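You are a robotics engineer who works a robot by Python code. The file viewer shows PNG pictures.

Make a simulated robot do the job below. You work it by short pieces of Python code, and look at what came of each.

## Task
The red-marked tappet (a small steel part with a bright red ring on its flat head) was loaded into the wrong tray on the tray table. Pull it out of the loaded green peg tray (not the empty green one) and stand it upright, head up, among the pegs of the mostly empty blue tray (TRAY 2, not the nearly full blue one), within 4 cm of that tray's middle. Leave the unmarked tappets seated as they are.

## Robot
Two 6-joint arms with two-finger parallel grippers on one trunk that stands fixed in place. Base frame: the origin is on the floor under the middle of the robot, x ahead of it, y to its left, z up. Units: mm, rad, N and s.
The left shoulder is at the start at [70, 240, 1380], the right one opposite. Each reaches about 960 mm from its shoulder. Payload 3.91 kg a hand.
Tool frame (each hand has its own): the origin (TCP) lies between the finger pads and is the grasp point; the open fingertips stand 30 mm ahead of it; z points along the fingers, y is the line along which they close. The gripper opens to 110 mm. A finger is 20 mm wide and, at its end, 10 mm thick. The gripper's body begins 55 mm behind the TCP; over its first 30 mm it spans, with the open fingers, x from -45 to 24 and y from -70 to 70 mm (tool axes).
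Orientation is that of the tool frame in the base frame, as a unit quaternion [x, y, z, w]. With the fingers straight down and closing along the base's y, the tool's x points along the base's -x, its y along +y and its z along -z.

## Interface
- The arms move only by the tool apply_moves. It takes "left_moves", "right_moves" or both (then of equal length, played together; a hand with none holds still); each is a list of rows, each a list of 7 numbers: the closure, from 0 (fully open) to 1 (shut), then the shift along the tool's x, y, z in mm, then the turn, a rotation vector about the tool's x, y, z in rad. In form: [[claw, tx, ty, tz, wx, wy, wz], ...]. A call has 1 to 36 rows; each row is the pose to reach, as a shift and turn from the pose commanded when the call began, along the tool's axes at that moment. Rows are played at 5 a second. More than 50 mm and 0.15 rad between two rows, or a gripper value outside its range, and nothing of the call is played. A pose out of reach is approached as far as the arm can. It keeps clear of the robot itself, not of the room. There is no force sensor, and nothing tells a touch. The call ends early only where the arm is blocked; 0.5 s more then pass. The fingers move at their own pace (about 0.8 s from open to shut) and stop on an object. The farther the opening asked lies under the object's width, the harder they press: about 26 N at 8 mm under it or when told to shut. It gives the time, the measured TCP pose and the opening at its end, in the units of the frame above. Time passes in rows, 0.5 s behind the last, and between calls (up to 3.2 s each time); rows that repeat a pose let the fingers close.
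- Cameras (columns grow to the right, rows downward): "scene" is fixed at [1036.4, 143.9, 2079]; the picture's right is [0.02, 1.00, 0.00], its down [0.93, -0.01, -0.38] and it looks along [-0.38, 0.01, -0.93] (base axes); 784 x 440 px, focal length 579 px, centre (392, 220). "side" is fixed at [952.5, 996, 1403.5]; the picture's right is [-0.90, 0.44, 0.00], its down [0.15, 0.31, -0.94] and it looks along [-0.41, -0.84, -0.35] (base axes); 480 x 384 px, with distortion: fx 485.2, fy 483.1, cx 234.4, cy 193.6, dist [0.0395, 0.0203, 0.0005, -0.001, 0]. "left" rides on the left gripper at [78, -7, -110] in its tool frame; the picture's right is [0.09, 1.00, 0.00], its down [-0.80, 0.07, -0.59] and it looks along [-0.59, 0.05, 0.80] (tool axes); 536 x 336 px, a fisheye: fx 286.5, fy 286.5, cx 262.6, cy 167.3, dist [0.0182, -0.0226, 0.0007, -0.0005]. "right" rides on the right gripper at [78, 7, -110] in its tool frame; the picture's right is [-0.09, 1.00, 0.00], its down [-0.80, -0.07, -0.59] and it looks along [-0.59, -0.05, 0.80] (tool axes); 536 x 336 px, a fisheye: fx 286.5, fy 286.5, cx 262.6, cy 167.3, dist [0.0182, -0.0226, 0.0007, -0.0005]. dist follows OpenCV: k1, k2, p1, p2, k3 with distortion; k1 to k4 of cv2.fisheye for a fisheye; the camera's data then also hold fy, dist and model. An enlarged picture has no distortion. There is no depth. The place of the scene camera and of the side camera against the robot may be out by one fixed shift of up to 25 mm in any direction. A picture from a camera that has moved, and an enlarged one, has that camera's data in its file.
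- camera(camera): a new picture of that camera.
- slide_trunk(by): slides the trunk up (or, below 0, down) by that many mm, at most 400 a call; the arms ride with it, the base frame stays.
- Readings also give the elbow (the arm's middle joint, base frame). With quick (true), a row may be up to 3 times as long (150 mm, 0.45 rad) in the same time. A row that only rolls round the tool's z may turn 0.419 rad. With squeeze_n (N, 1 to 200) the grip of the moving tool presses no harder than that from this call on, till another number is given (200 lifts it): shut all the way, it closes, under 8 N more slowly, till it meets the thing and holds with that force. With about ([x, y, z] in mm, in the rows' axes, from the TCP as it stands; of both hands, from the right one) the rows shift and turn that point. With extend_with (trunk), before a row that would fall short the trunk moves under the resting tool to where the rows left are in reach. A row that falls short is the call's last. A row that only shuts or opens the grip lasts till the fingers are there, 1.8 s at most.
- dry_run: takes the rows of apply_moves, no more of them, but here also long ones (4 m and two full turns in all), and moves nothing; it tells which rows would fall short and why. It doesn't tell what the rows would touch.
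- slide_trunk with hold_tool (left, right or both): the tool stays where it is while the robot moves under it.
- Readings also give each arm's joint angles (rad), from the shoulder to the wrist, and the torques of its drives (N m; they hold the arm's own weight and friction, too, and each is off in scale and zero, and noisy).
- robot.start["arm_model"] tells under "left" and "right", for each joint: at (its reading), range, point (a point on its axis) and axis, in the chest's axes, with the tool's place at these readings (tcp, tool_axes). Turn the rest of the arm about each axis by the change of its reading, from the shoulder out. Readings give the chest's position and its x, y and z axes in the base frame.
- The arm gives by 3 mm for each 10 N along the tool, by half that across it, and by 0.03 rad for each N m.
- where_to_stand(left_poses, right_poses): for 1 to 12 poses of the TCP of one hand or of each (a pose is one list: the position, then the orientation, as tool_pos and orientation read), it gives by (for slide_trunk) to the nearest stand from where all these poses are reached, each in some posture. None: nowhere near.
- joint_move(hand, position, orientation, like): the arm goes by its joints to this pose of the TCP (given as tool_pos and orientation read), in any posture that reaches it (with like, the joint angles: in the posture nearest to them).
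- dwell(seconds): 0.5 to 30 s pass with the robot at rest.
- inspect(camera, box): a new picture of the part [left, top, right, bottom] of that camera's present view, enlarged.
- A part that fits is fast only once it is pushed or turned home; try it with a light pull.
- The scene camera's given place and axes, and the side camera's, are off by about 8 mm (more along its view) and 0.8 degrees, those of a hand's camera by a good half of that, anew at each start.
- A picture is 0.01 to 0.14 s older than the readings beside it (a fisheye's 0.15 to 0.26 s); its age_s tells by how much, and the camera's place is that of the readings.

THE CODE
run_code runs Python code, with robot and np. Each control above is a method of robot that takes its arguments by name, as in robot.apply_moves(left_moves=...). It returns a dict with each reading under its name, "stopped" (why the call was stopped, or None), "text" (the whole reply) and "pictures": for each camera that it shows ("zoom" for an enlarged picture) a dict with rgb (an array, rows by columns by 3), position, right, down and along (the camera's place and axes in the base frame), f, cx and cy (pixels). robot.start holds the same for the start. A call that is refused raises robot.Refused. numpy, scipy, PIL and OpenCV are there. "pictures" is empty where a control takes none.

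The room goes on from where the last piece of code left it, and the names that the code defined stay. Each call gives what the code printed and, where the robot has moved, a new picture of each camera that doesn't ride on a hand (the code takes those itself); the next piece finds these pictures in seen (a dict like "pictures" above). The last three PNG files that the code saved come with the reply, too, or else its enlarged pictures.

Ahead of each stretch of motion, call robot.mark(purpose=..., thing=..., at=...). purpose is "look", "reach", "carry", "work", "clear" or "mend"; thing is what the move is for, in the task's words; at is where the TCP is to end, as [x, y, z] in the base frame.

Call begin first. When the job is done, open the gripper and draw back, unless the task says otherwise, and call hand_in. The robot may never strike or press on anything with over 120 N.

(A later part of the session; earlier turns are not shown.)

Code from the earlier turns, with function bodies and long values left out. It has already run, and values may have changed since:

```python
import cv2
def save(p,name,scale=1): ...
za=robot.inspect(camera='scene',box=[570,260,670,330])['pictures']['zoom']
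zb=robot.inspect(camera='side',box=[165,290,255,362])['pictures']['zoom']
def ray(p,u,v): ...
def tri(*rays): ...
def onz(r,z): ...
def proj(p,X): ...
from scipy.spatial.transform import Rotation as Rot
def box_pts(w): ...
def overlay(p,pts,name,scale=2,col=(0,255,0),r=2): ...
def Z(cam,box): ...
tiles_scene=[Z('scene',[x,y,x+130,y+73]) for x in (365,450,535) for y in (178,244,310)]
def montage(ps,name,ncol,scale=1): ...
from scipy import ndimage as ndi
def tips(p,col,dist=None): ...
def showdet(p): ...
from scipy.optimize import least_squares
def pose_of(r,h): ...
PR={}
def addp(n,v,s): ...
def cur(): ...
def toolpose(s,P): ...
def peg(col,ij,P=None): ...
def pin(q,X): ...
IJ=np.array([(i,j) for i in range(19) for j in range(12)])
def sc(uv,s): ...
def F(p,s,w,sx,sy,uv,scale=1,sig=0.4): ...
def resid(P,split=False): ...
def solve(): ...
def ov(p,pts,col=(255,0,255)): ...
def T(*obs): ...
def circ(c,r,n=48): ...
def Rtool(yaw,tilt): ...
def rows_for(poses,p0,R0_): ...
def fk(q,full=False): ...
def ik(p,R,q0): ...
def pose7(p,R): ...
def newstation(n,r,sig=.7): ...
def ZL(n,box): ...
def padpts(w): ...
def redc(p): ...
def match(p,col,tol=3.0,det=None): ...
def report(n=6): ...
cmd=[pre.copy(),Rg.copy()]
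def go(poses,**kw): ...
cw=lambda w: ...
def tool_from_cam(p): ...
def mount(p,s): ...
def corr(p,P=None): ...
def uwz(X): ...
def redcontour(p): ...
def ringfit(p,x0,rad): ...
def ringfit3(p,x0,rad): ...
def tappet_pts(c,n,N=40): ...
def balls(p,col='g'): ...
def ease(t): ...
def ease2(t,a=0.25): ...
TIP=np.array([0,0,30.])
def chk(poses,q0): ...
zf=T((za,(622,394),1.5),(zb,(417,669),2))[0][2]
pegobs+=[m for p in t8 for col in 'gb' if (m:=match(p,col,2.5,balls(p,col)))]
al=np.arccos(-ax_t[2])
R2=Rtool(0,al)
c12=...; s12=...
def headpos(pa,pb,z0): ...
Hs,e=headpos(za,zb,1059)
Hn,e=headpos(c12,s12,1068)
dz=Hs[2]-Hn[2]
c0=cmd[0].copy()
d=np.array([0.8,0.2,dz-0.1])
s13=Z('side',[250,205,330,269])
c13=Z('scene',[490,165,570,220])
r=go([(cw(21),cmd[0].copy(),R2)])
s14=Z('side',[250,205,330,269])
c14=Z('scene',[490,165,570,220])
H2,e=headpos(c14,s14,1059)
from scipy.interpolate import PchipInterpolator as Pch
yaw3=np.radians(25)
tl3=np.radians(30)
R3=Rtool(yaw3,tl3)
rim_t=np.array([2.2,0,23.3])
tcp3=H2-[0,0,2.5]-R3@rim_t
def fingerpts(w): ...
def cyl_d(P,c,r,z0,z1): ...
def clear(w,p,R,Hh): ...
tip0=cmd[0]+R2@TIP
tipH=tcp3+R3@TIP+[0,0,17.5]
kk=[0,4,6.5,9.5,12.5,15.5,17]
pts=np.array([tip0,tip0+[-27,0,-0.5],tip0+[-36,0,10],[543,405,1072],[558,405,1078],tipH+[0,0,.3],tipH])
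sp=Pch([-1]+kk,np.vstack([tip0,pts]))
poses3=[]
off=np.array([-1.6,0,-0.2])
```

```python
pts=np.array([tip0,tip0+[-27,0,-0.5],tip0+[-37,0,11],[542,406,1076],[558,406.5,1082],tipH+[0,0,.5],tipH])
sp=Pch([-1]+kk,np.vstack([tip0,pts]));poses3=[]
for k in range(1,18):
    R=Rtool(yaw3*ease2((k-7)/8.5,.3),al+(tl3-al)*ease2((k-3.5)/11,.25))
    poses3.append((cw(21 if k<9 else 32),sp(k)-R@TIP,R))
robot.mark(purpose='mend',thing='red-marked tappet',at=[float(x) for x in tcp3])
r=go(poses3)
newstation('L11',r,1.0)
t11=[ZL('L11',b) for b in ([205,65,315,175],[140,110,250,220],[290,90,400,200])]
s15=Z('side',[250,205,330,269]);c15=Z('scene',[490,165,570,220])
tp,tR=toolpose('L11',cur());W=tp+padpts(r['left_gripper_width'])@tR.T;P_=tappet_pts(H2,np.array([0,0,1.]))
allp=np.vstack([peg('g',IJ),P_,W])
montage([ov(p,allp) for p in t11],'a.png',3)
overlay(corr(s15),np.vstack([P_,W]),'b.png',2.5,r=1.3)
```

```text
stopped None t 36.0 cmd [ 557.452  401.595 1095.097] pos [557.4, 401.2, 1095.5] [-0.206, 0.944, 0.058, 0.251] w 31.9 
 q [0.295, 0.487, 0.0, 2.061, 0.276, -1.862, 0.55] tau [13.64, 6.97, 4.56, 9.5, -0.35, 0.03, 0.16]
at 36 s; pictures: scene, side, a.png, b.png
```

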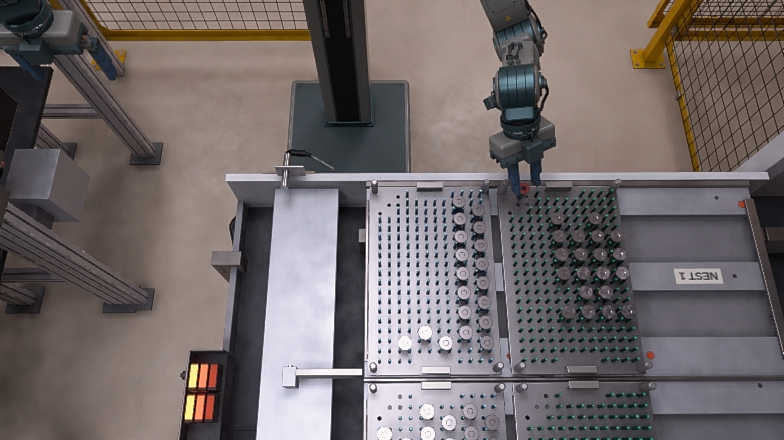

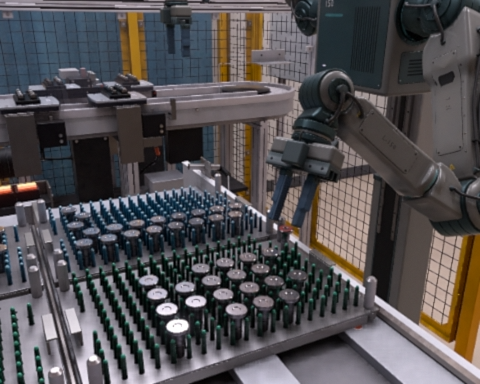

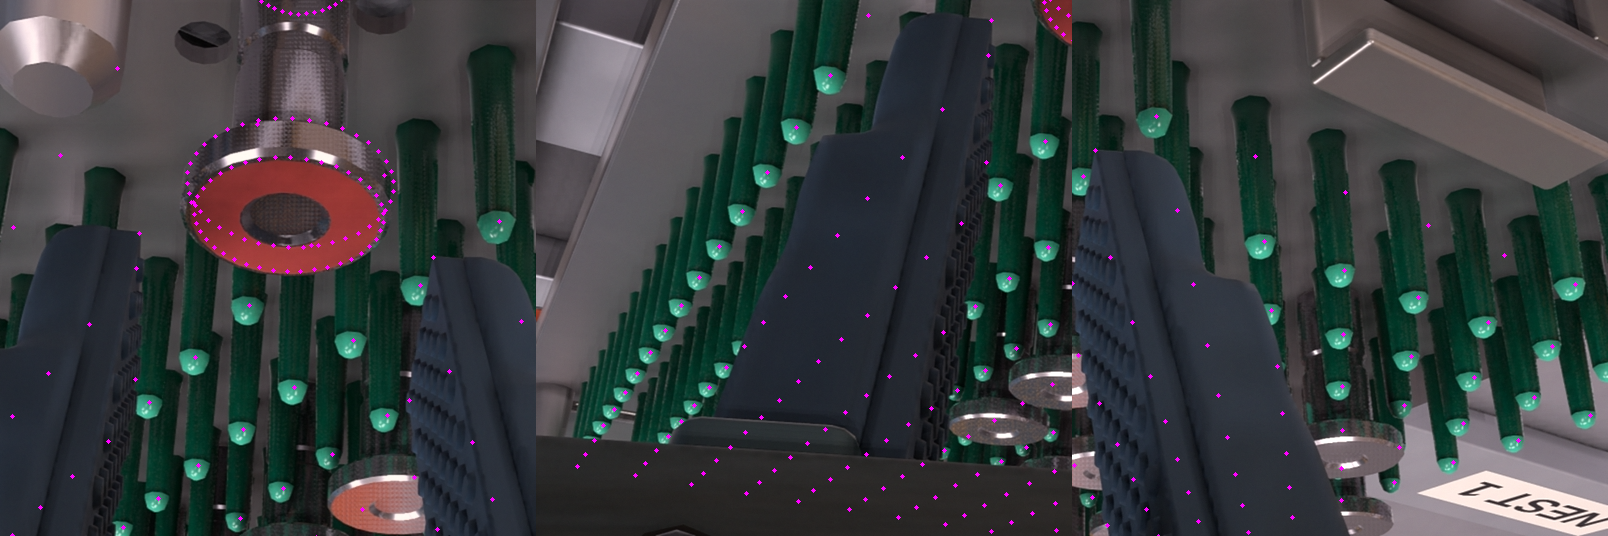

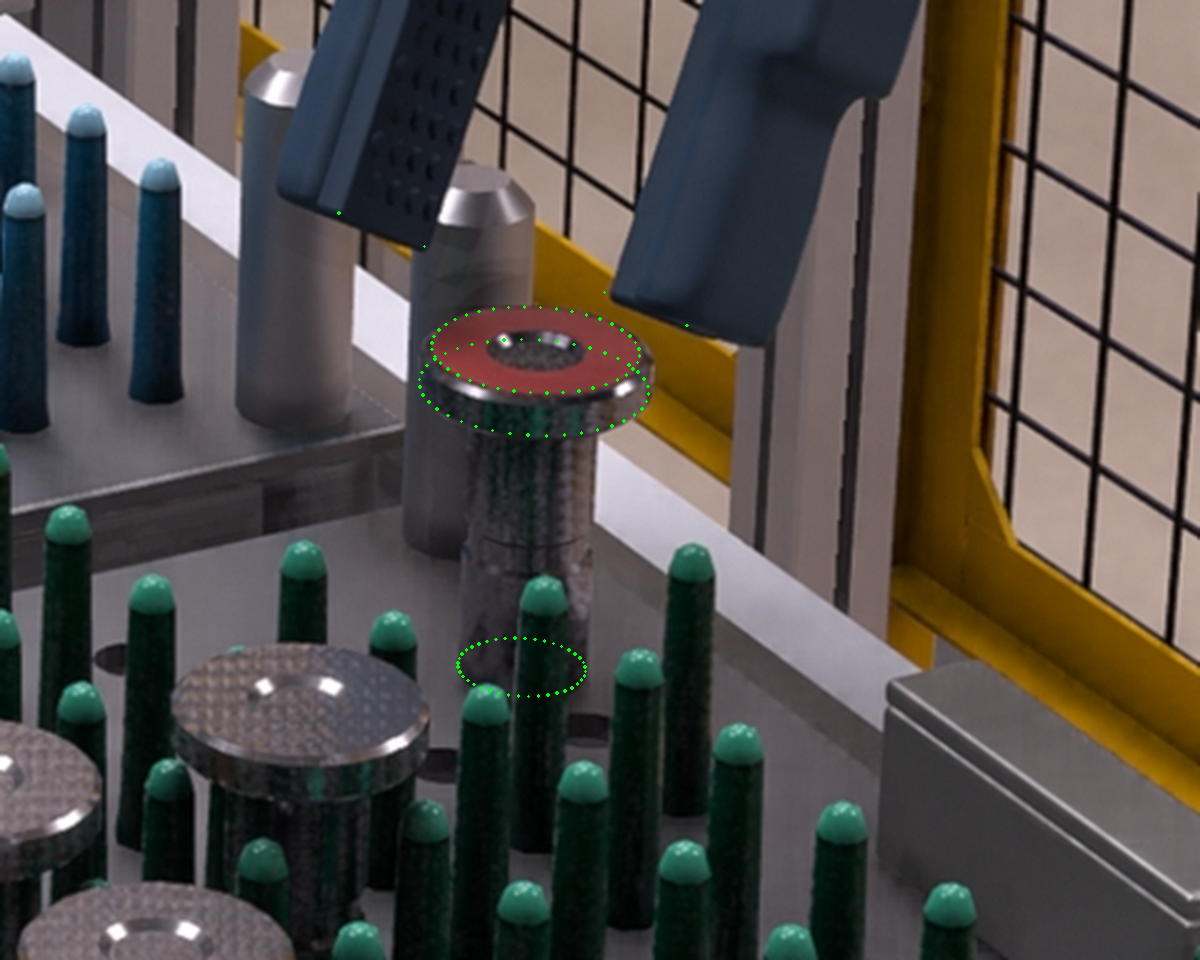

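```python
pegobs+=[m for p in t11[:1]+t11[2:] if (m:=match(p,'g',1.5,balls(p)))]
F(s15,'L11',31.9,-1,-1,(339,216),2.5,.3);F(s15,'L11',31.9,1,-1,(425,251),2.5,.3);F(s15,'L11',31.9,-1,1,(608,296),2.5,.3)
F(t11[0],'L11',31.9,1,-1,(140,232),1,.3);F(t11[0],'L11',31.9,1,1,(434,257),1,.3)
sd=solve();tp,tR=toolpose('L11',cur());print(PR['L11'][0],Rot.from_matrix(tR@R3.T).as_rotvec())
H2,e=headpos(c14,s15,1059);print(H2,e,'via hand',headpos(t11[0],s15,1059))
tcp3=H2-[0,0,2.5]-tR@rim_t;d=tcp3-tp;print('delta',d,clear(32,tcp3,tR,H2))
c0=cmd[0].copy();d[2]-=0.3
r=go([(cw(32),c0+np.array([d[0]*min(1,2*s),d[1]*min(1,2*s),d[2]*s]),R3) for s in (0.2,0.52,0.82,0.98,1.0)])
newstation('L12',r,1.0)
t12=ZL('L12',[205,75,315,185]);s16=Z('side',[250,205,330,269])
pegobs+=[m for p in [t12] if (m:=match(p,'g',2.0,balls(p)))]
sd=solve();tp,tR=toolpose('L12',cur());print(PR['L12'][0],'rim in tool',tR.T@(H2-[0,0,2.5]-tp))
W=tp+padpts(r['left_gripper_width'])@tR.T
overlay(corr(t12),np.vstack([P_,W]),'a.png',2,r=1.5);overlay(corr(s16),np.vstack([P_,W]),'b.png',2.5,r=1.3)
```

```text
[-0.102  0.224 -0.251  0.001  0.     0.002] [ 0.005  0.005 -0.003]
[ 566.193  405.732 1058.779] 0.04748158108957906 via hand (array([ 566.286,  405.692, 1058.886]), 0.15540615692022927)
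delta [  0.157   0.107 -17.67 ] {'head': np.float64(3.6996851997702507), 'stem': np.float64(9.069971673625613), 'post': np.float64(4.625522181195751), 'peg': np.float64(4.814766758653801)}
stopped None t 37.4 cmd [ 557.609  401.702 1077.128] pos [558.0, 401.9, 1078.5] [-0.206, 0.944, 0.058, 0.252] w 31.9 
 q [0.265, 0.476, 0.0, 2.044, 0.258, -1.817, 0.546] tau [12.26, 7.51, 4.9, 9.9, -0.36, 0.12, 0.21]
[-0.265  0.175 -0.294 -0.     0.     0.   ] rim in tool [ 2.968 -0.339 23.597]
at 37 s; pictures: scene, side, a.png, b.png
```

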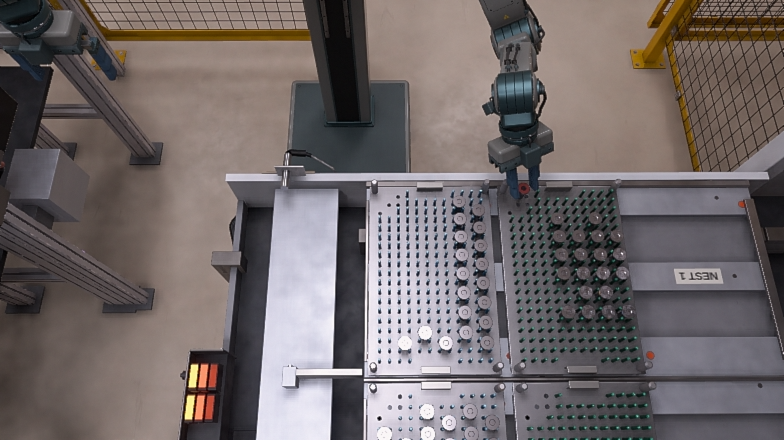

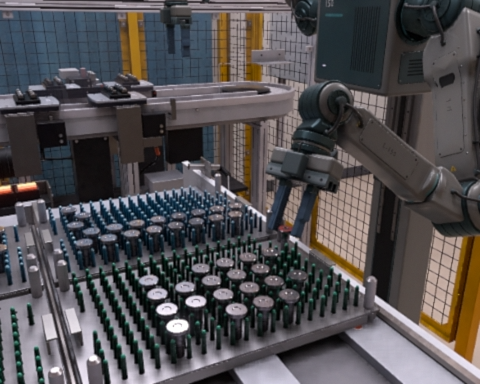

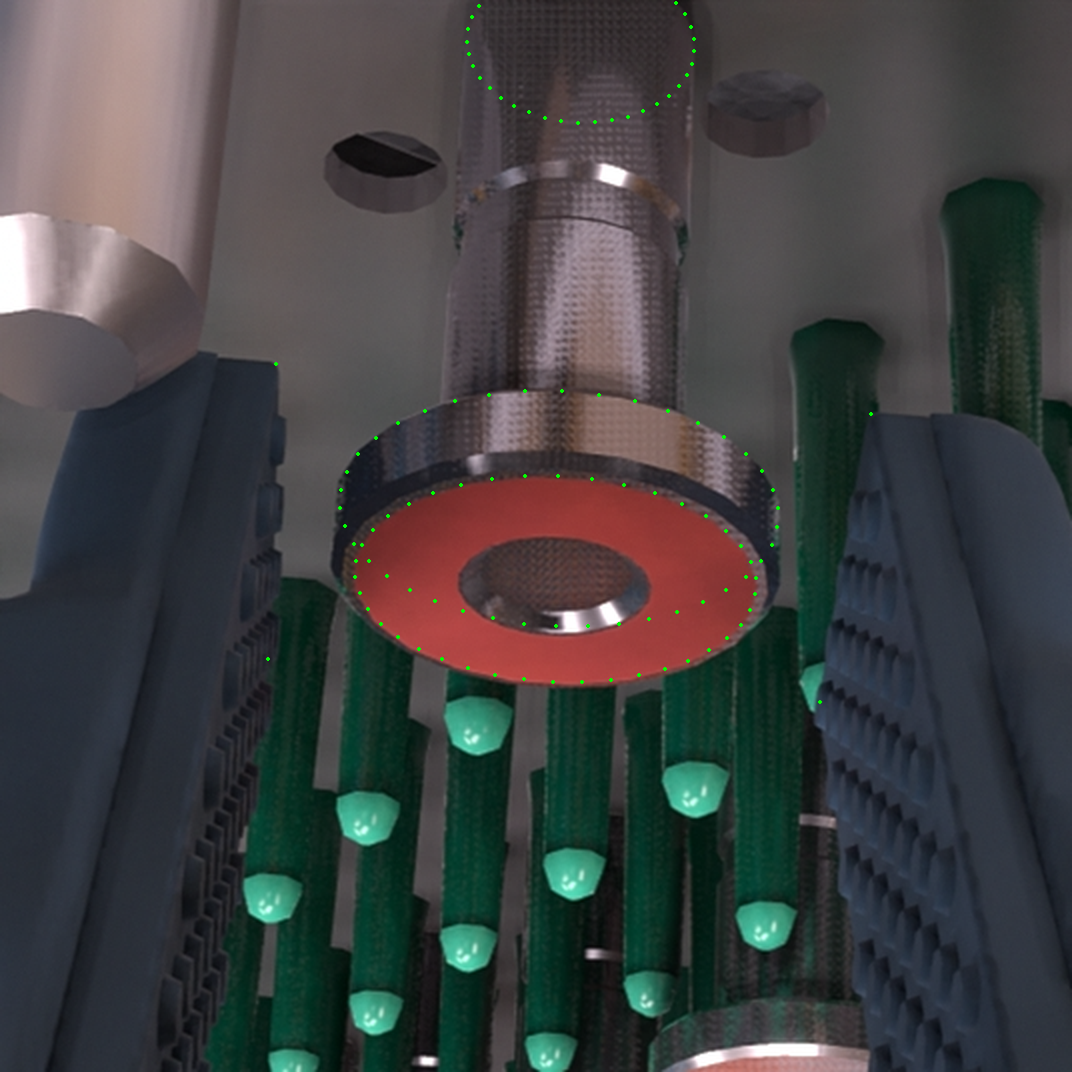

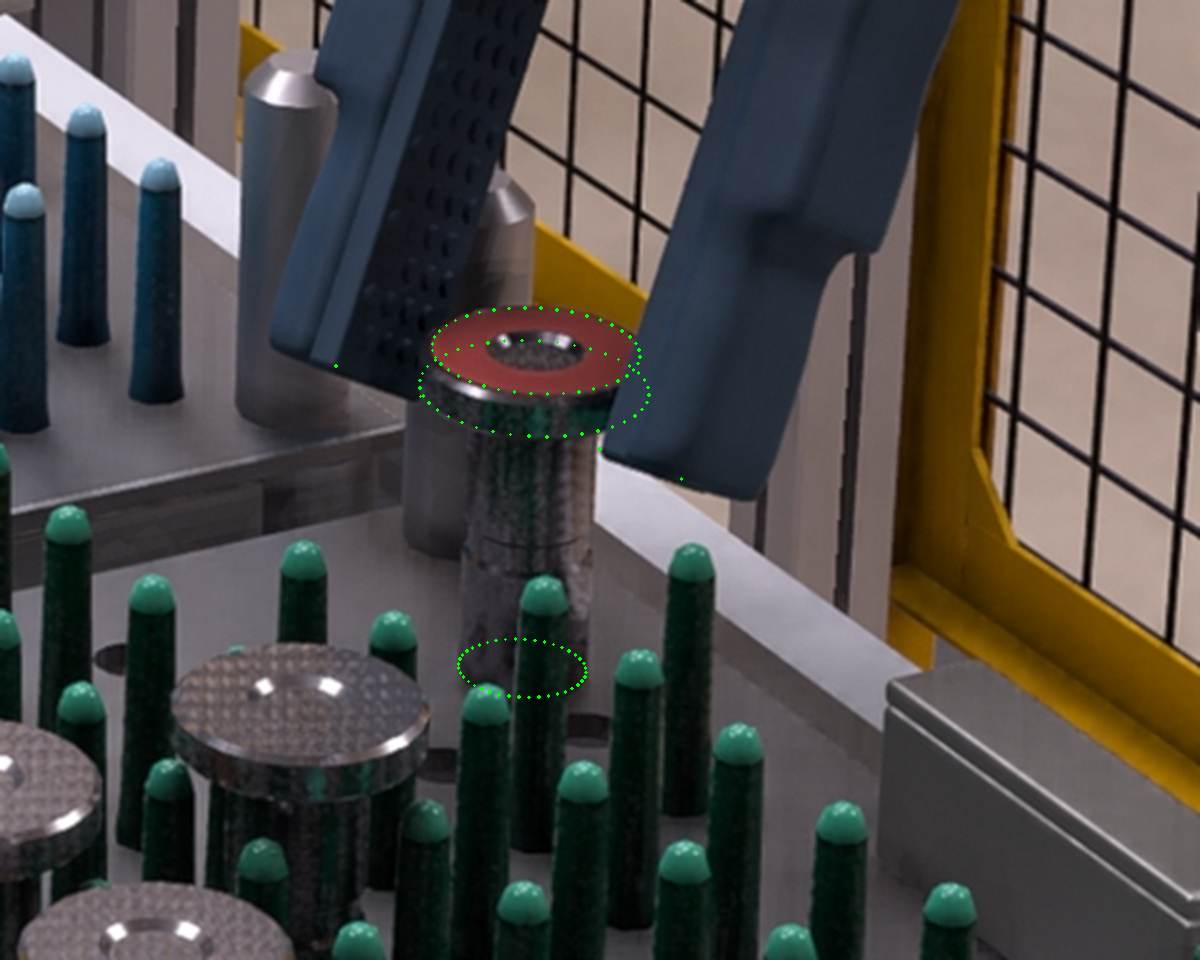

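```python
c0=cmd[0].copy()
r=go([(1.0,c0,R3)],squeeze_n=15)
t13a=ZL('L12',[205,75,315,185])
if not 22<r['left_gripper_width']<25.5: print('not yet closed on the head')
else:
    robot.mark(purpose='mend',thing='red-marked tappet',at=[float(x) for x in c0+[0,0,52]])
    r=go([(1.0,c0+[0,0,z],R3) for z in (2,8,18,29,40,48,52)])
newstation('L13',r,1.0)
t13=ZL('L13',[205,55,315,165]);s17=Z('side',[245,175,335,247]);c17=Z('scene',[490,145,570,210])
save(t13,'a.png',2);save(s17,'b.png',2.5)
```

```text
stopped None t 39.5 cmd [ 557.609  401.702 1077.128] pos [557.6, 401.8, 1078.7] [-0.207, 0.944, 0.059, 0.252] w 23.9 
 q [0.265, 0.478, 0.0, 2.044, 0.262, -1.817, 0.548] tau [12.47, 7.48, 4.53, 9.06, -0.17, 0.08, 0.19]
stopped None t 41.3 cmd [ 557.609  401.702 1129.128] pos [557.6, 401.6, 1128.4] [-0.207, 0.944, 0.058, 0.251] w 23.9 
 q [0.361, 0.506, 0.0, 2.084, 0.312, -1.944, 0.557] tau [14.17, 7.37, 4.73, 9.08, -0.3, 0.19, 0.14]
at 41 s; pictures: scene, side, a.png, b.png
```

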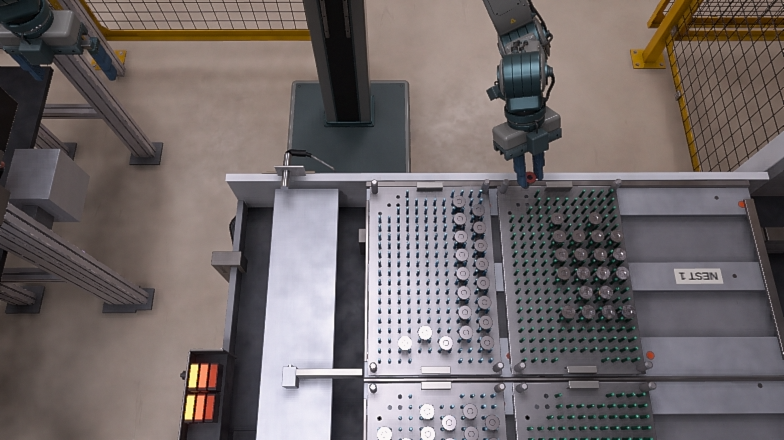

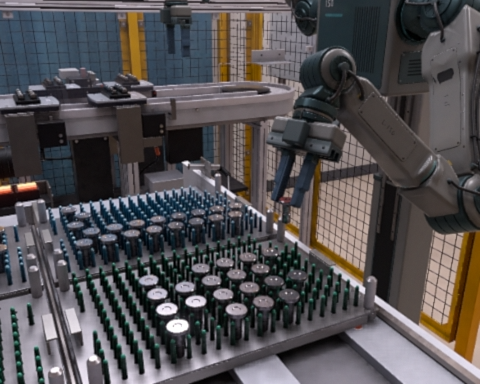

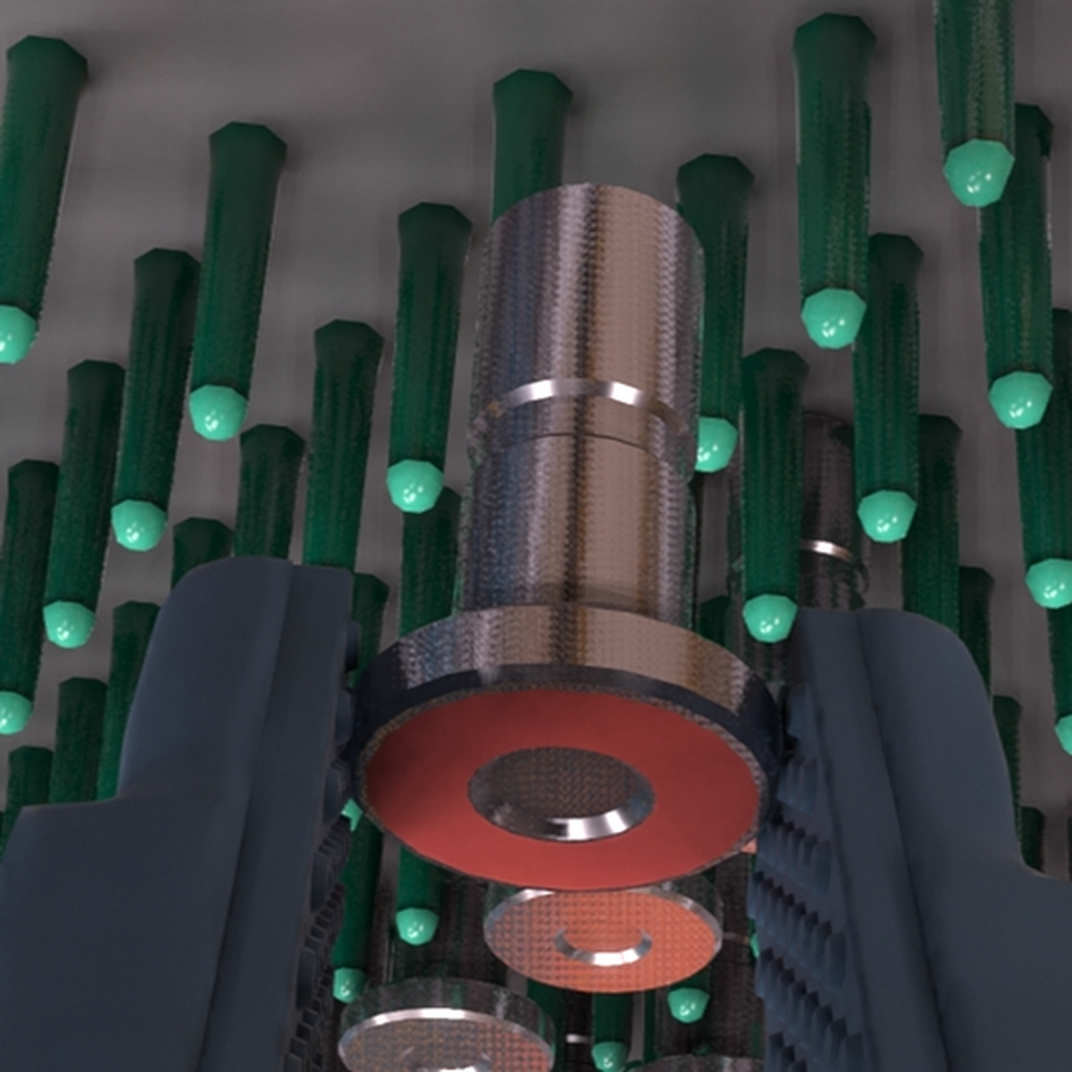

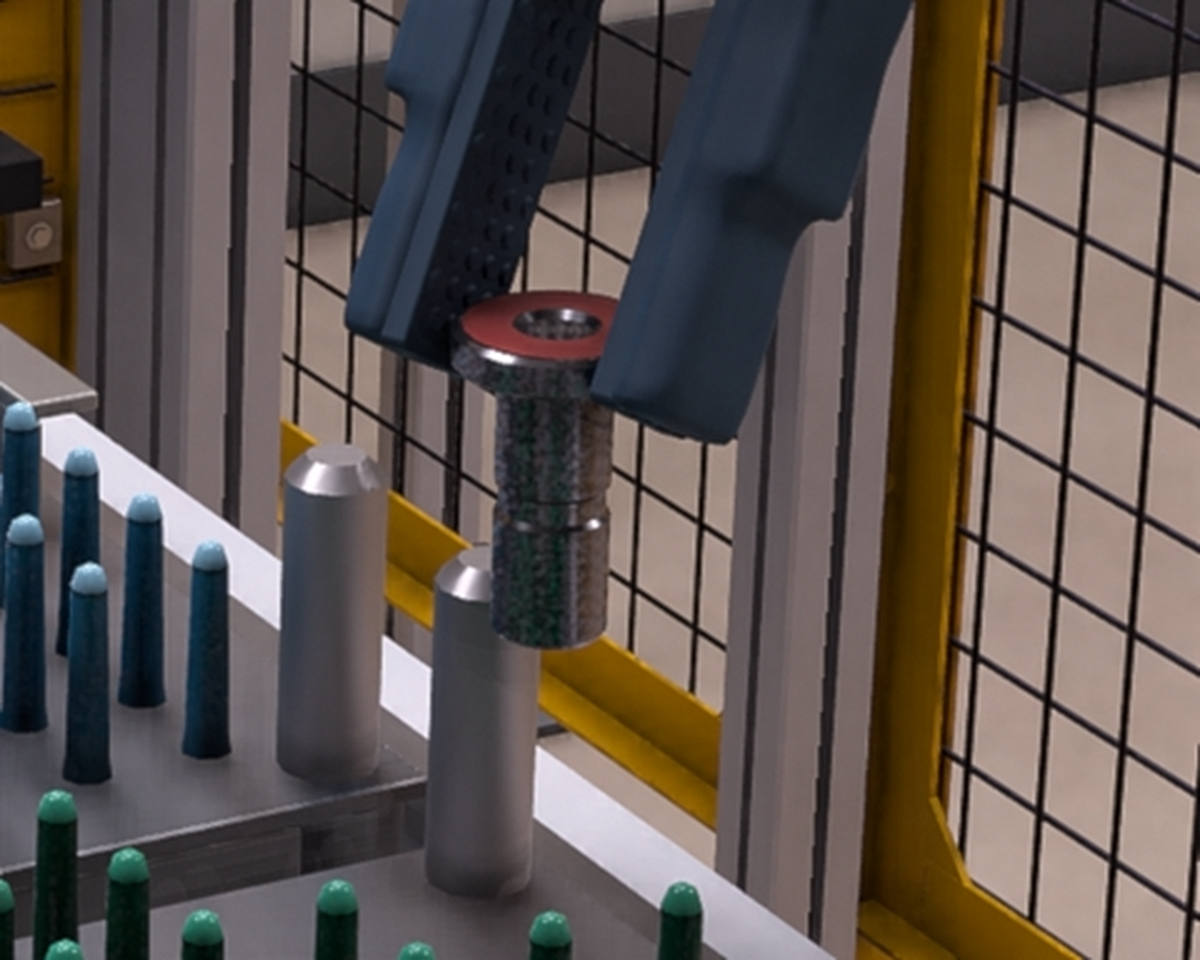

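```python
def redcontour(p):
    a=cv2.GaussianBlur(p['rgb'],(0,0),0.6).astype(int);m=(a[...,0]-a[...,1]>24)&(a[...,0]-a[...,2]>20)&(a[...,1]<0.5*a[...,0] if p['cam']=='left' else a[...,1]<0.62*a[...,0])
    m=ndi.binary_opening(m,iterations=1)
    lab,n=ndi.label(m);k=np.argmax(np.bincount(lab.ravel())[1:])+1;m=ndi.binary_fill_holes(lab==k)
    return max(cv2.findContours(m.astype(np.uint8),cv2.RETR_EXTERNAL,cv2.CHAIN_APPROX_NONE)[0],key=len)[:,0].astype(float)
tp12,tR12=toolpose('L12',cur());n3=tR12.T@[0,0,1.];n3[1]=0;n3/=np.linalg.norm(n3)
top3=tR12.T@(H2-tp12);top3[1]=0;print(top3,n3)
tp,tR=toolpose('L13',cur());overlay(corr(t13),tappet_pts(tp+tR@top3,tR@n3),'c.png',2,r=1.5)
C=peg('b',[[9.5,5.5]])[0];R4=Rtool(np.pi/4,tl3)
hA=cmd[0]+R3@top3;hB=np.array([C[0],C[1]+0.3,H2[2]+37]);place=np.array([C[0],C[1],H2[2]+2])-R4@top3
poses4=[]
for k in range(1,21):
    s=ease2(k/17,.3);h=hA+(hB-hA)*s
    h[2]=hA[2]+3*ease(k/4)+(hB[2]-hA[2]-3)*ease((k-14.5)/4.7)
    R=Rtool(yaw3+(np.pi/4-yaw3)*ease((k-6)/11),tl3);poses4.append((1.0,h-R@top3,R))
q=np.array(r['left_joint angles']);q6=[]
for c,p,R in poses4: q,e=ik(p,R,q);q6.append(round(float(q[5]),2))
print(q6,[(p+R@(top3-39*n3)).round() for c,p,R in poses4[11:]])
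dr=robot.dry_run(left_moves=[[float(x) for x in w] for w in rows_for(poses4+[(1,place,R4)],*cmd)])['text'];print(dr)
if 'every row' in dr and min(q6)>-1.975:
    robot.mark(purpose='carry',thing='red-marked tappet',at=[float(x) for x in place])
    r=go(poses4)
    newstation('L14',r,1.0)
    t14=[ZL('L14',b) for b in ([205,55,315,165],[120,40,230,150],[300,40,410,150],[210,0,320,110])]
    s18=Z('side',[115,165,195,229]);c18=Z('scene',[395,245,475,300])
    tp,tR=toolpose('L14',cur());P_=tappet_pts(tp+tR@top3,tR@n3)
    allp=np.vstack([peg('b',IJ),P_])
    montage([ov(p,allp) for p in t14],'a.png',2)
    overlay(corr(s18),np.vstack([P_,peg('b',[[9,5],[9,6],[10,5],[10,6]])]),'b.png',2.5,r=1.2);overlay(corr(c18),P_,'c.png',1.5,r=1.2)
```

```text
[ 1.72   0.    21.431] [-0.499  0.    -0.866]
[-1.94, -1.95, -1.96, -1.96, -1.96, -1.96, -1.95, -1.93, -1.92, -1.9, -1.87, -1.85, -1.83, -1.82, -1.81, -1.8, -1.79, -1.78, -1.77, -1.77] [array([ 702.,  262., 1074.]), array([ 714.,  249., 1074.]), array([ 724.,  239., 1074.]), array([ 731.,  231., 1073.]), array([ 736.,  227., 1070.]), array([ 737.,  225., 1064.]), array([ 737.,  225., 1060.]), array([ 737.,  225., 1057.]), array([ 737.,  225., 1057.])]
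every row is in reach
stopped None t 46.6 cmd [ 730.371  218.667 1115.198] pos [729.8, 217.9, 1114.9] [-0.37, 0.892, 0.101, 0.239] w 23.9 
 q [0.728, -0.188, 0.0, 1.449, -0.557, -1.785, 0.656] tau [21.19, -1.26, 4.62, 11.93, -0.44, -0.02, 0.12]
at 47 s; pictures: scene, side, a.png, b.png, c.png
```

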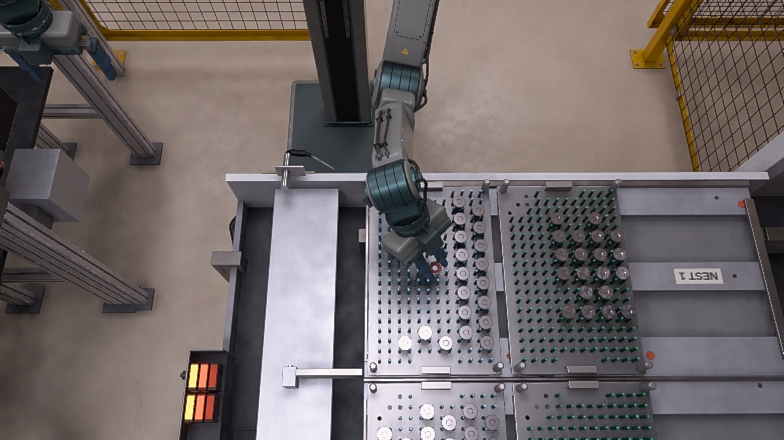

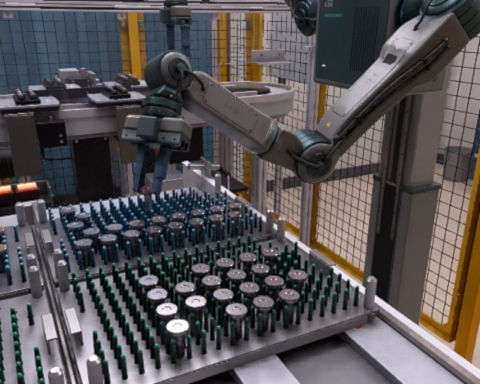

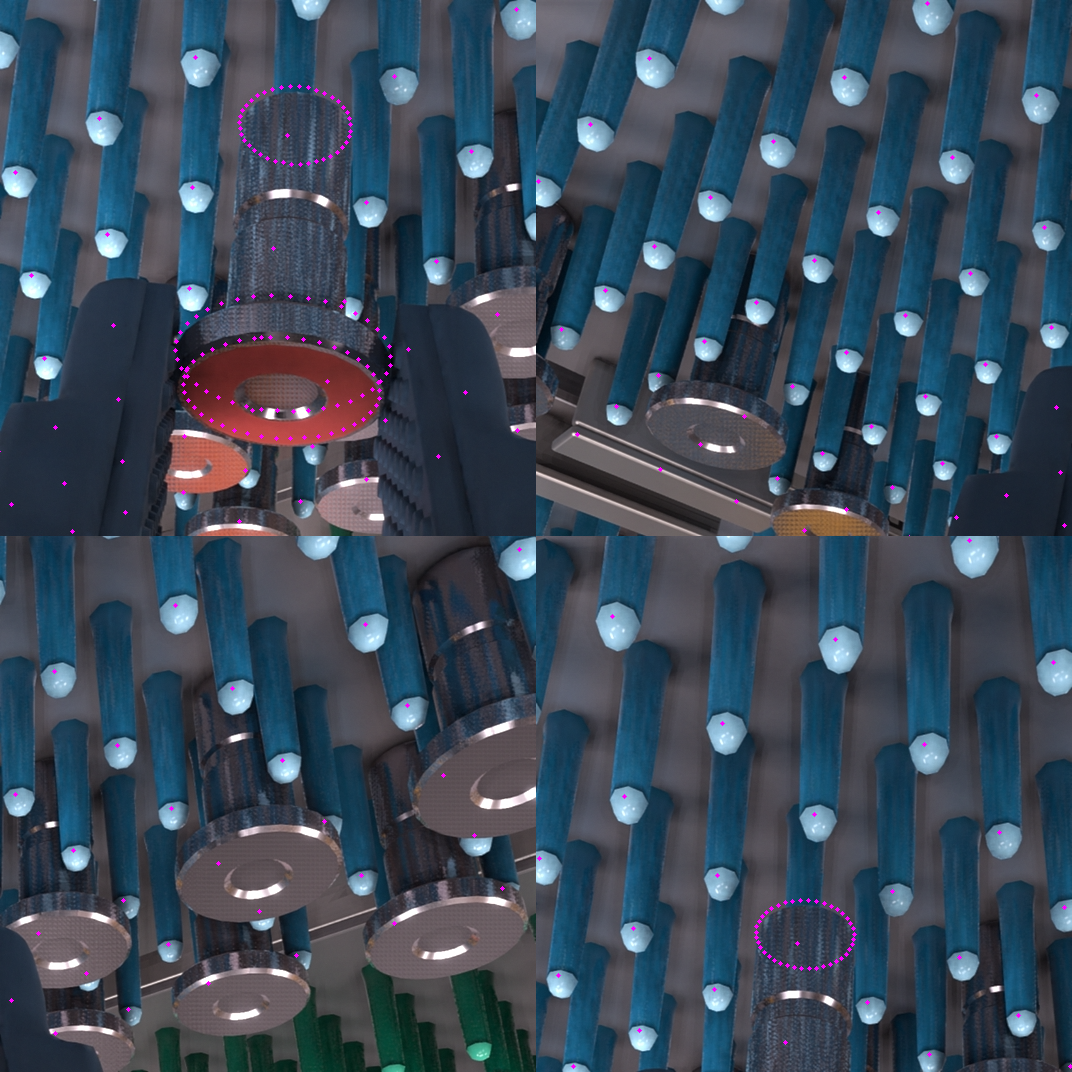

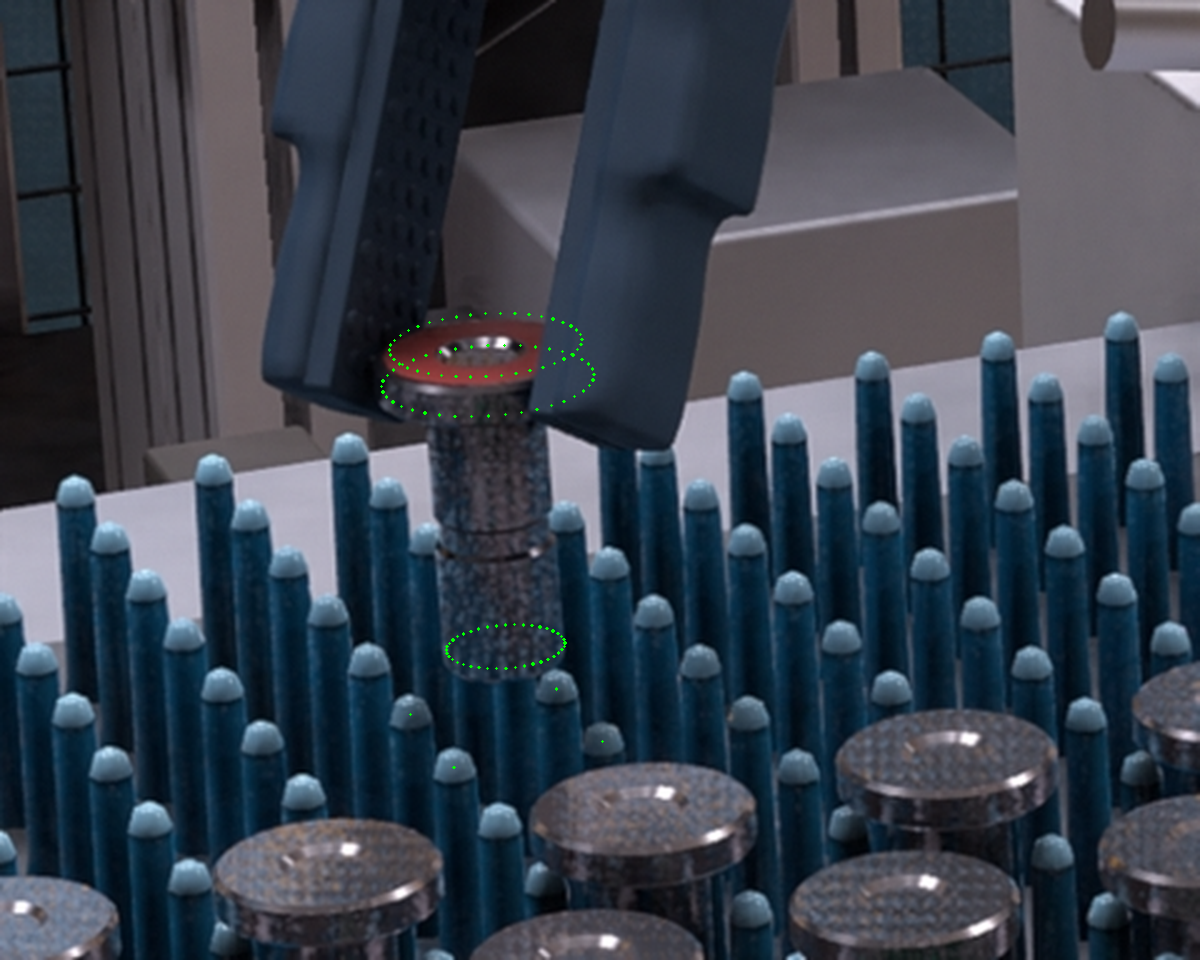

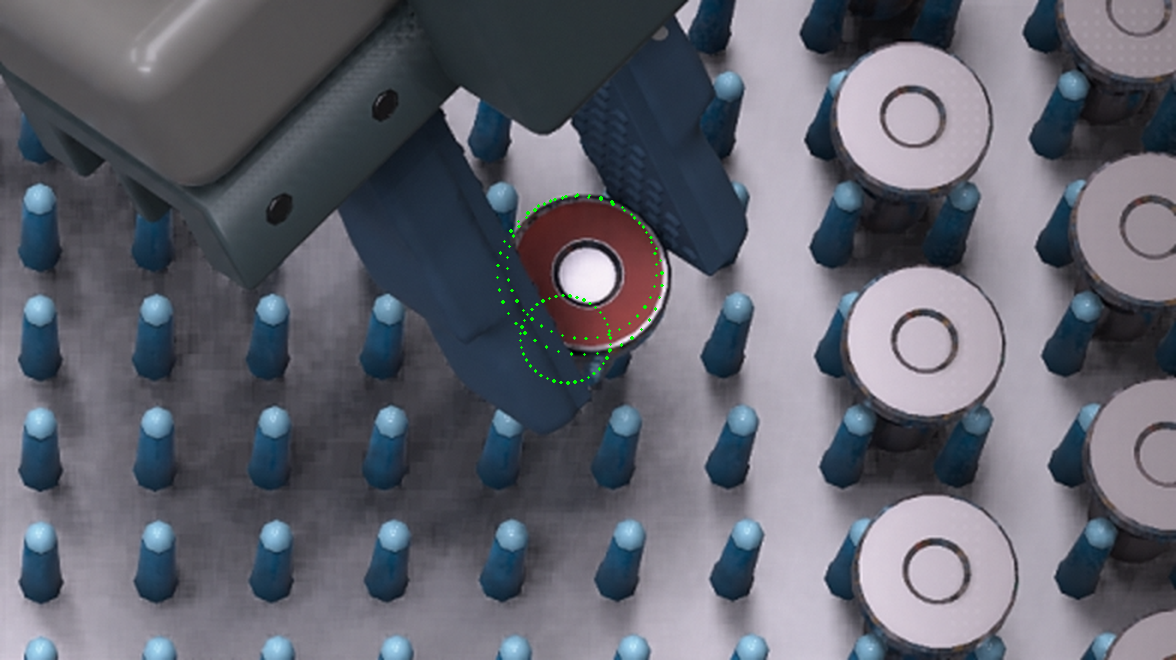

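```python
Hn,e=T((c18,(587.5,273.5),1.5),(s18,(483,351),2.5));print('head',Hn,e,'cell',C)
pegobs+=[m for p in (t14[1],t14[3]) if (m:=match(p,'b',2.5,balls(p,'b')))]
sd=solve();tp,tR=toolpose('L14',cur());C=peg('b',[[9.5,5.5]])[0];Hn,e=T((c18,(587.5,273.5),1.5),(s18,(483,351),2.5))
print(PR['L14'][0],'head by hand model',tp+tR@top3,'foot',tp+tR@(top3-39*n3),'head tri',Hn,'cell',C)
o,dv=ray(corr(s18),*sc((501,657),2.5));Ft=Hn-[0,0,38.5];print('foot off the plumb line (side view)',np.cross(Ft-o,dv))
tin=tR.T@(Hn-tp);print('top in tool',tin)
pg=peg('b',[(i,j) for i in range(7,13) for j in range(3,9)])
for up in (0,1,2,3):
    p=np.array([C[0],C[1],H2[2]+up])-tR@tin;o_=[]
    for w in (23.9,33):
        Q=(pg-p)@tR;Q[:,1]=np.abs(Q[:,1]);lo=np.array([-10,w/2,-55]);hi=np.array([10,w/2+10,30])
        o_.append(round(float(np.linalg.norm(np.maximum(np.maximum(lo-Q,Q-hi),0),axis=1).min()-2.4),1))
    print(up,o_)
```

```text
head [ 737.06   225.355 1095.07 ] [0.1591569727744059, 0.15915697277471413] cell [ 736.895  224.891 1047.501]
[ 0.148 -0.476 -0.74  -0.     0.001 -0.001] head by hand model [ 736.424  224.018 1094.748] foot [ 736.365  224.16  1055.748] head tri [ 737.046  225.418 1095.158] cell [ 736.877  224.95  1047.595]
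foot off the plumb line (side view) [-0.179  0.039  0.025]
top in tool [ 0.277  0.55  21.795]
0 [-1.0, 1.2]
1 [-0.1, 1.7]
2 [0.8, 2.2]
3 [1.6, 2.9]
at 47 s; pictures: none, as the robot has not moved
```

```python
c0=cmd[0].copy();d=np.array([-0.1,-0.2,H2[2]+2.0-Hn[2]])
r=go([(1.0,c0+np.array([d[0],d[1],d[2]*s]),R4) for s in (0.07,0.22,0.42,0.62,0.8,0.93,1.0)])
newstation('L15',r,1.0)
s19=Z('side',[115,180,195,244]);c19=Z('scene',[395,250,475,305]);t15=ZL('L15',[205,55,315,165])
save(c19,'a.png',1.5);save(s19,'b.png',2.5);save(t15,'c.png',2)
```

```text
stopped None t 48.3 cmd [ 730.271  218.467 1080.819] pos [730.9, 217.0, 1080.6] [-0.371, 0.892, 0.101, 0.238] w 23.9 
 q [0.686, -0.185, 0.0, 1.421, -0.548, -1.721, 0.688] tau [21.11, -0.77, 4.72, 11.64, -0.35, 0.17, 0.24]
at 48 s; pictures: scene, side, a.png, b.png, c.png
```

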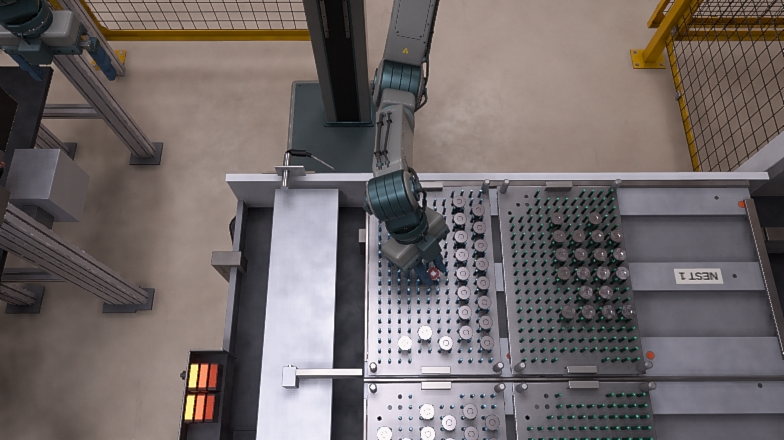

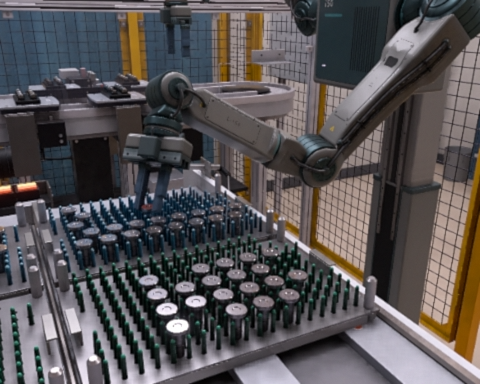

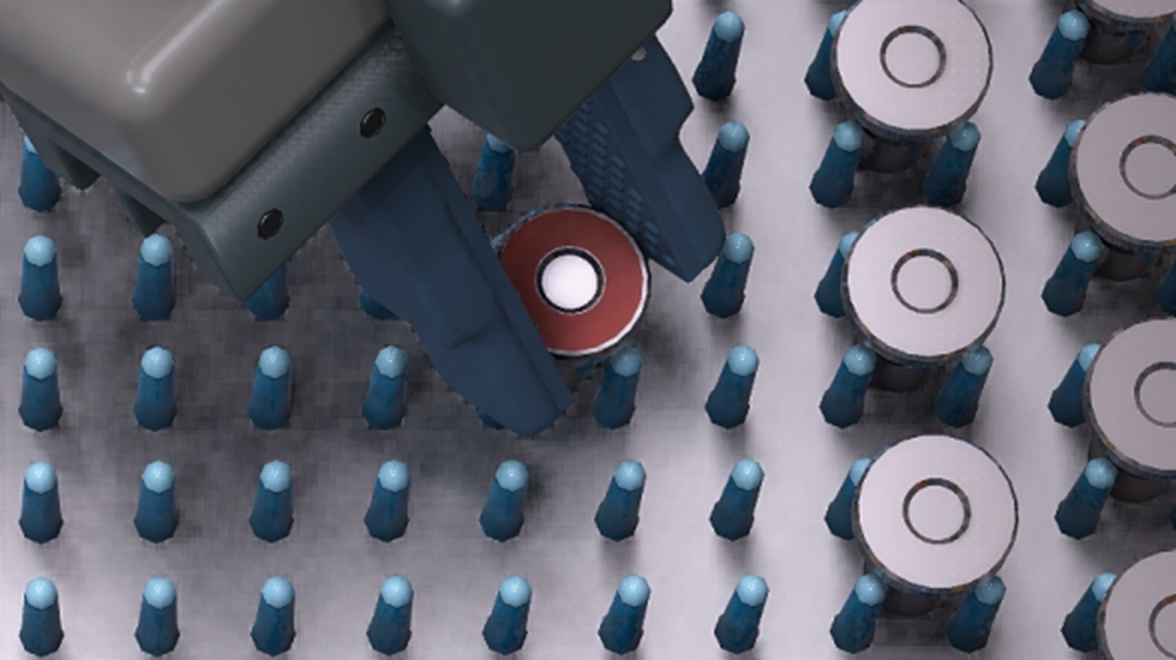

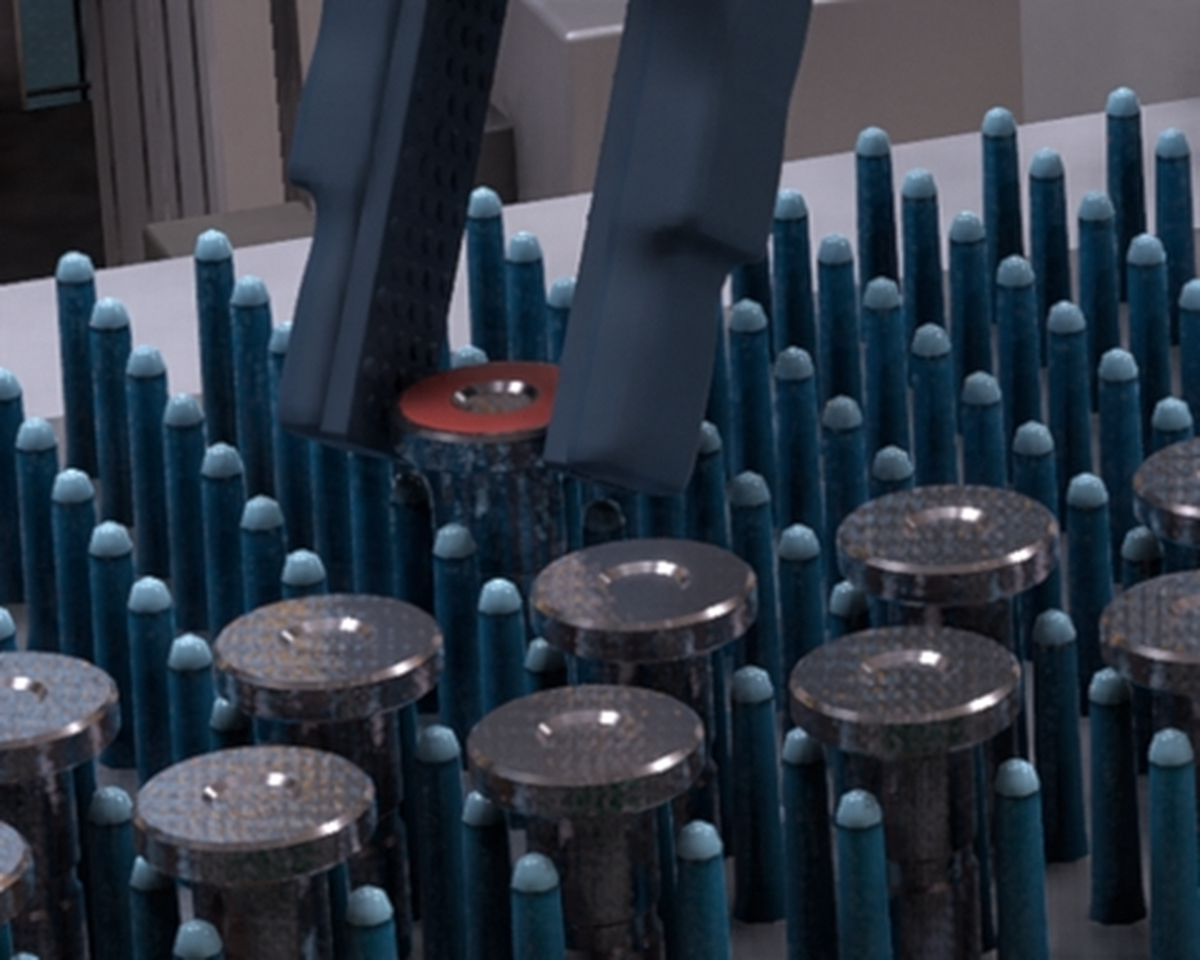

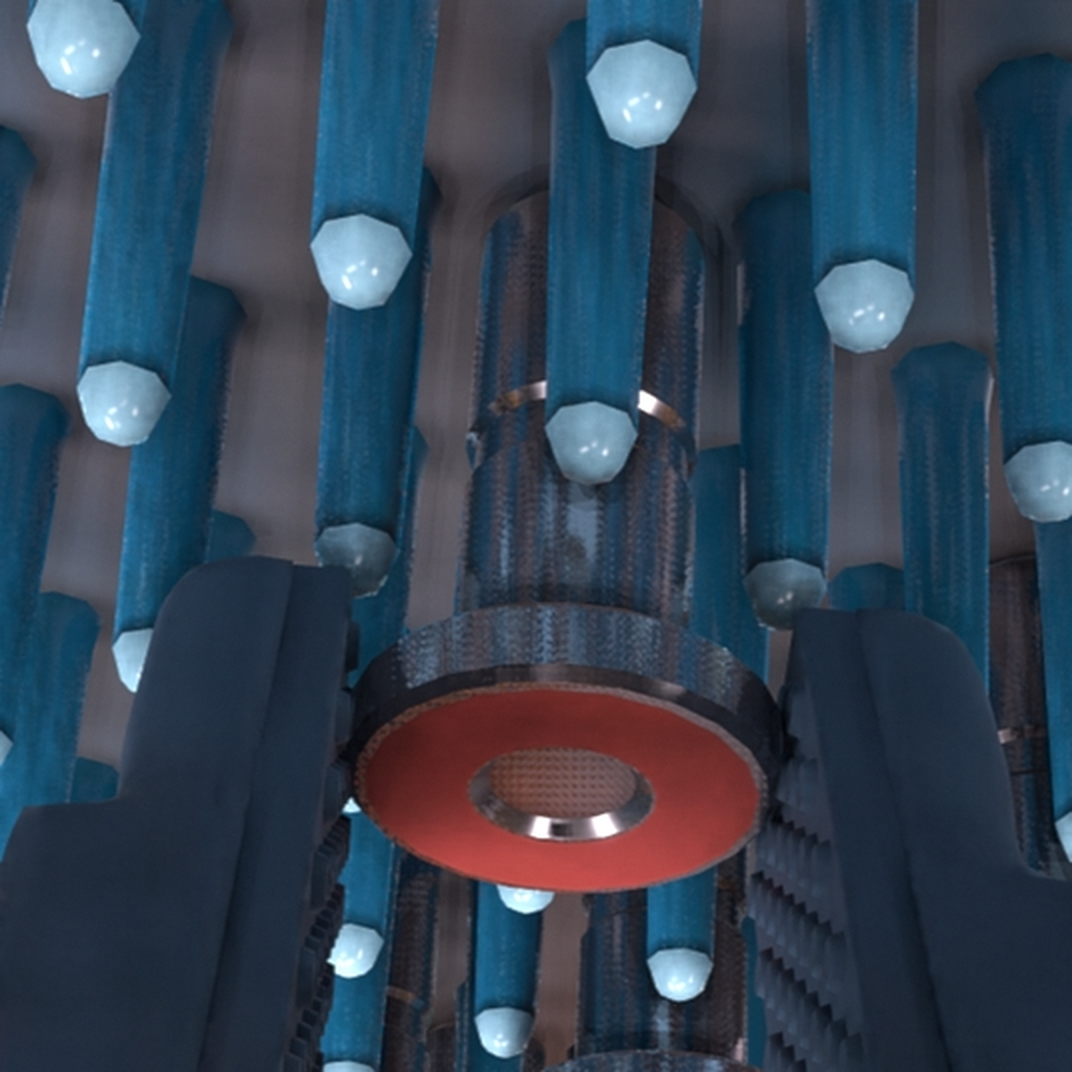

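```python
print('head',T((c19,(570.5,281),1.5),(s19,(496,396),2.5)))
c0=cmd[0].copy();poses5=[]
for k,(z,b) in enumerate([(4,0),(14,2),(32,8),(55,18),(77,29),(94,38),(103,43),(105,44)]):
    R=Rtool(np.pi/4-0.12*ease((k-1)/6),tl3+0.10*ease((k-1)/6))
    poses5.append((cw(35) if k<3 else 0.0,c0+[0,0,z]-b*np.array([1,0.3,0]),R))
dr=robot.dry_run(left_moves=[[float(x) for x in w] for w in rows_for(poses5,*cmd)])['text'];print(dr)
if 'every row' in dr:
    robot.mark(purpose='clear',thing='red-marked tappet',at=[float(x) for x in poses5[-1][1]])
    r=go([(cw(35),c0,R4)])
    if r['left_gripper_width']>32: r=go(poses5)
s20=Z('side',[115,180,195,244]);c20=Z('scene',[395,250,475,305])
now=[Z('scene',[x,y,x+130,y+73]) for x in (365,450,535) for y in (178,244,310)]
df=[{'rgb':np.stack([cv2.cvtColor(a['rgb'],cv2.COLOR_RGB2GRAY),cv2.cvtColor(b['rgb'],cv2.COLOR_RGB2GRAY),cv2.cvtColor(b['rgb'],cv2.COLOR_RGB2GRAY)],2)} for a,b in zip(tiles_scene,now)]
montage(df,'c.png',3,0.7);save(c20,'a.png',1.5);save(s20,'b.png',2.5)
```

```text
head (array([ 737.428,  225.193, 1061.384]), [0.1569626455666327, 0.15696264556674636])
every row is in reach
stopped None t 49.1 cmd [ 730.271  218.467 1080.819] pos [731.0, 217.0, 1080.3] [-0.37, 0.892, 0.103, 0.239] w 34.8 
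 q [0.686, -0.185, 0.0, 1.419, -0.548, -1.721, 0.688] tau [21.2, -0.96, 4.92, 11.38, -0.29, 0.04, 0.1]
stopped None t 51.2 cmd [ 686.271  205.267 1185.819] pos [687.5, 204.6, 1185.6] [-0.312, 0.899, 0.102, 0.29] w 109.6 
 q [0.698, -0.274, 0.0, 1.709, -0.67, -1.848, 0.417] tau [19.3, -1.99, 4.88, 10.72, -0.35, 0.33, 0.14]
at 51 s; pictures: scene, side, c.png, a.png, b.png
```

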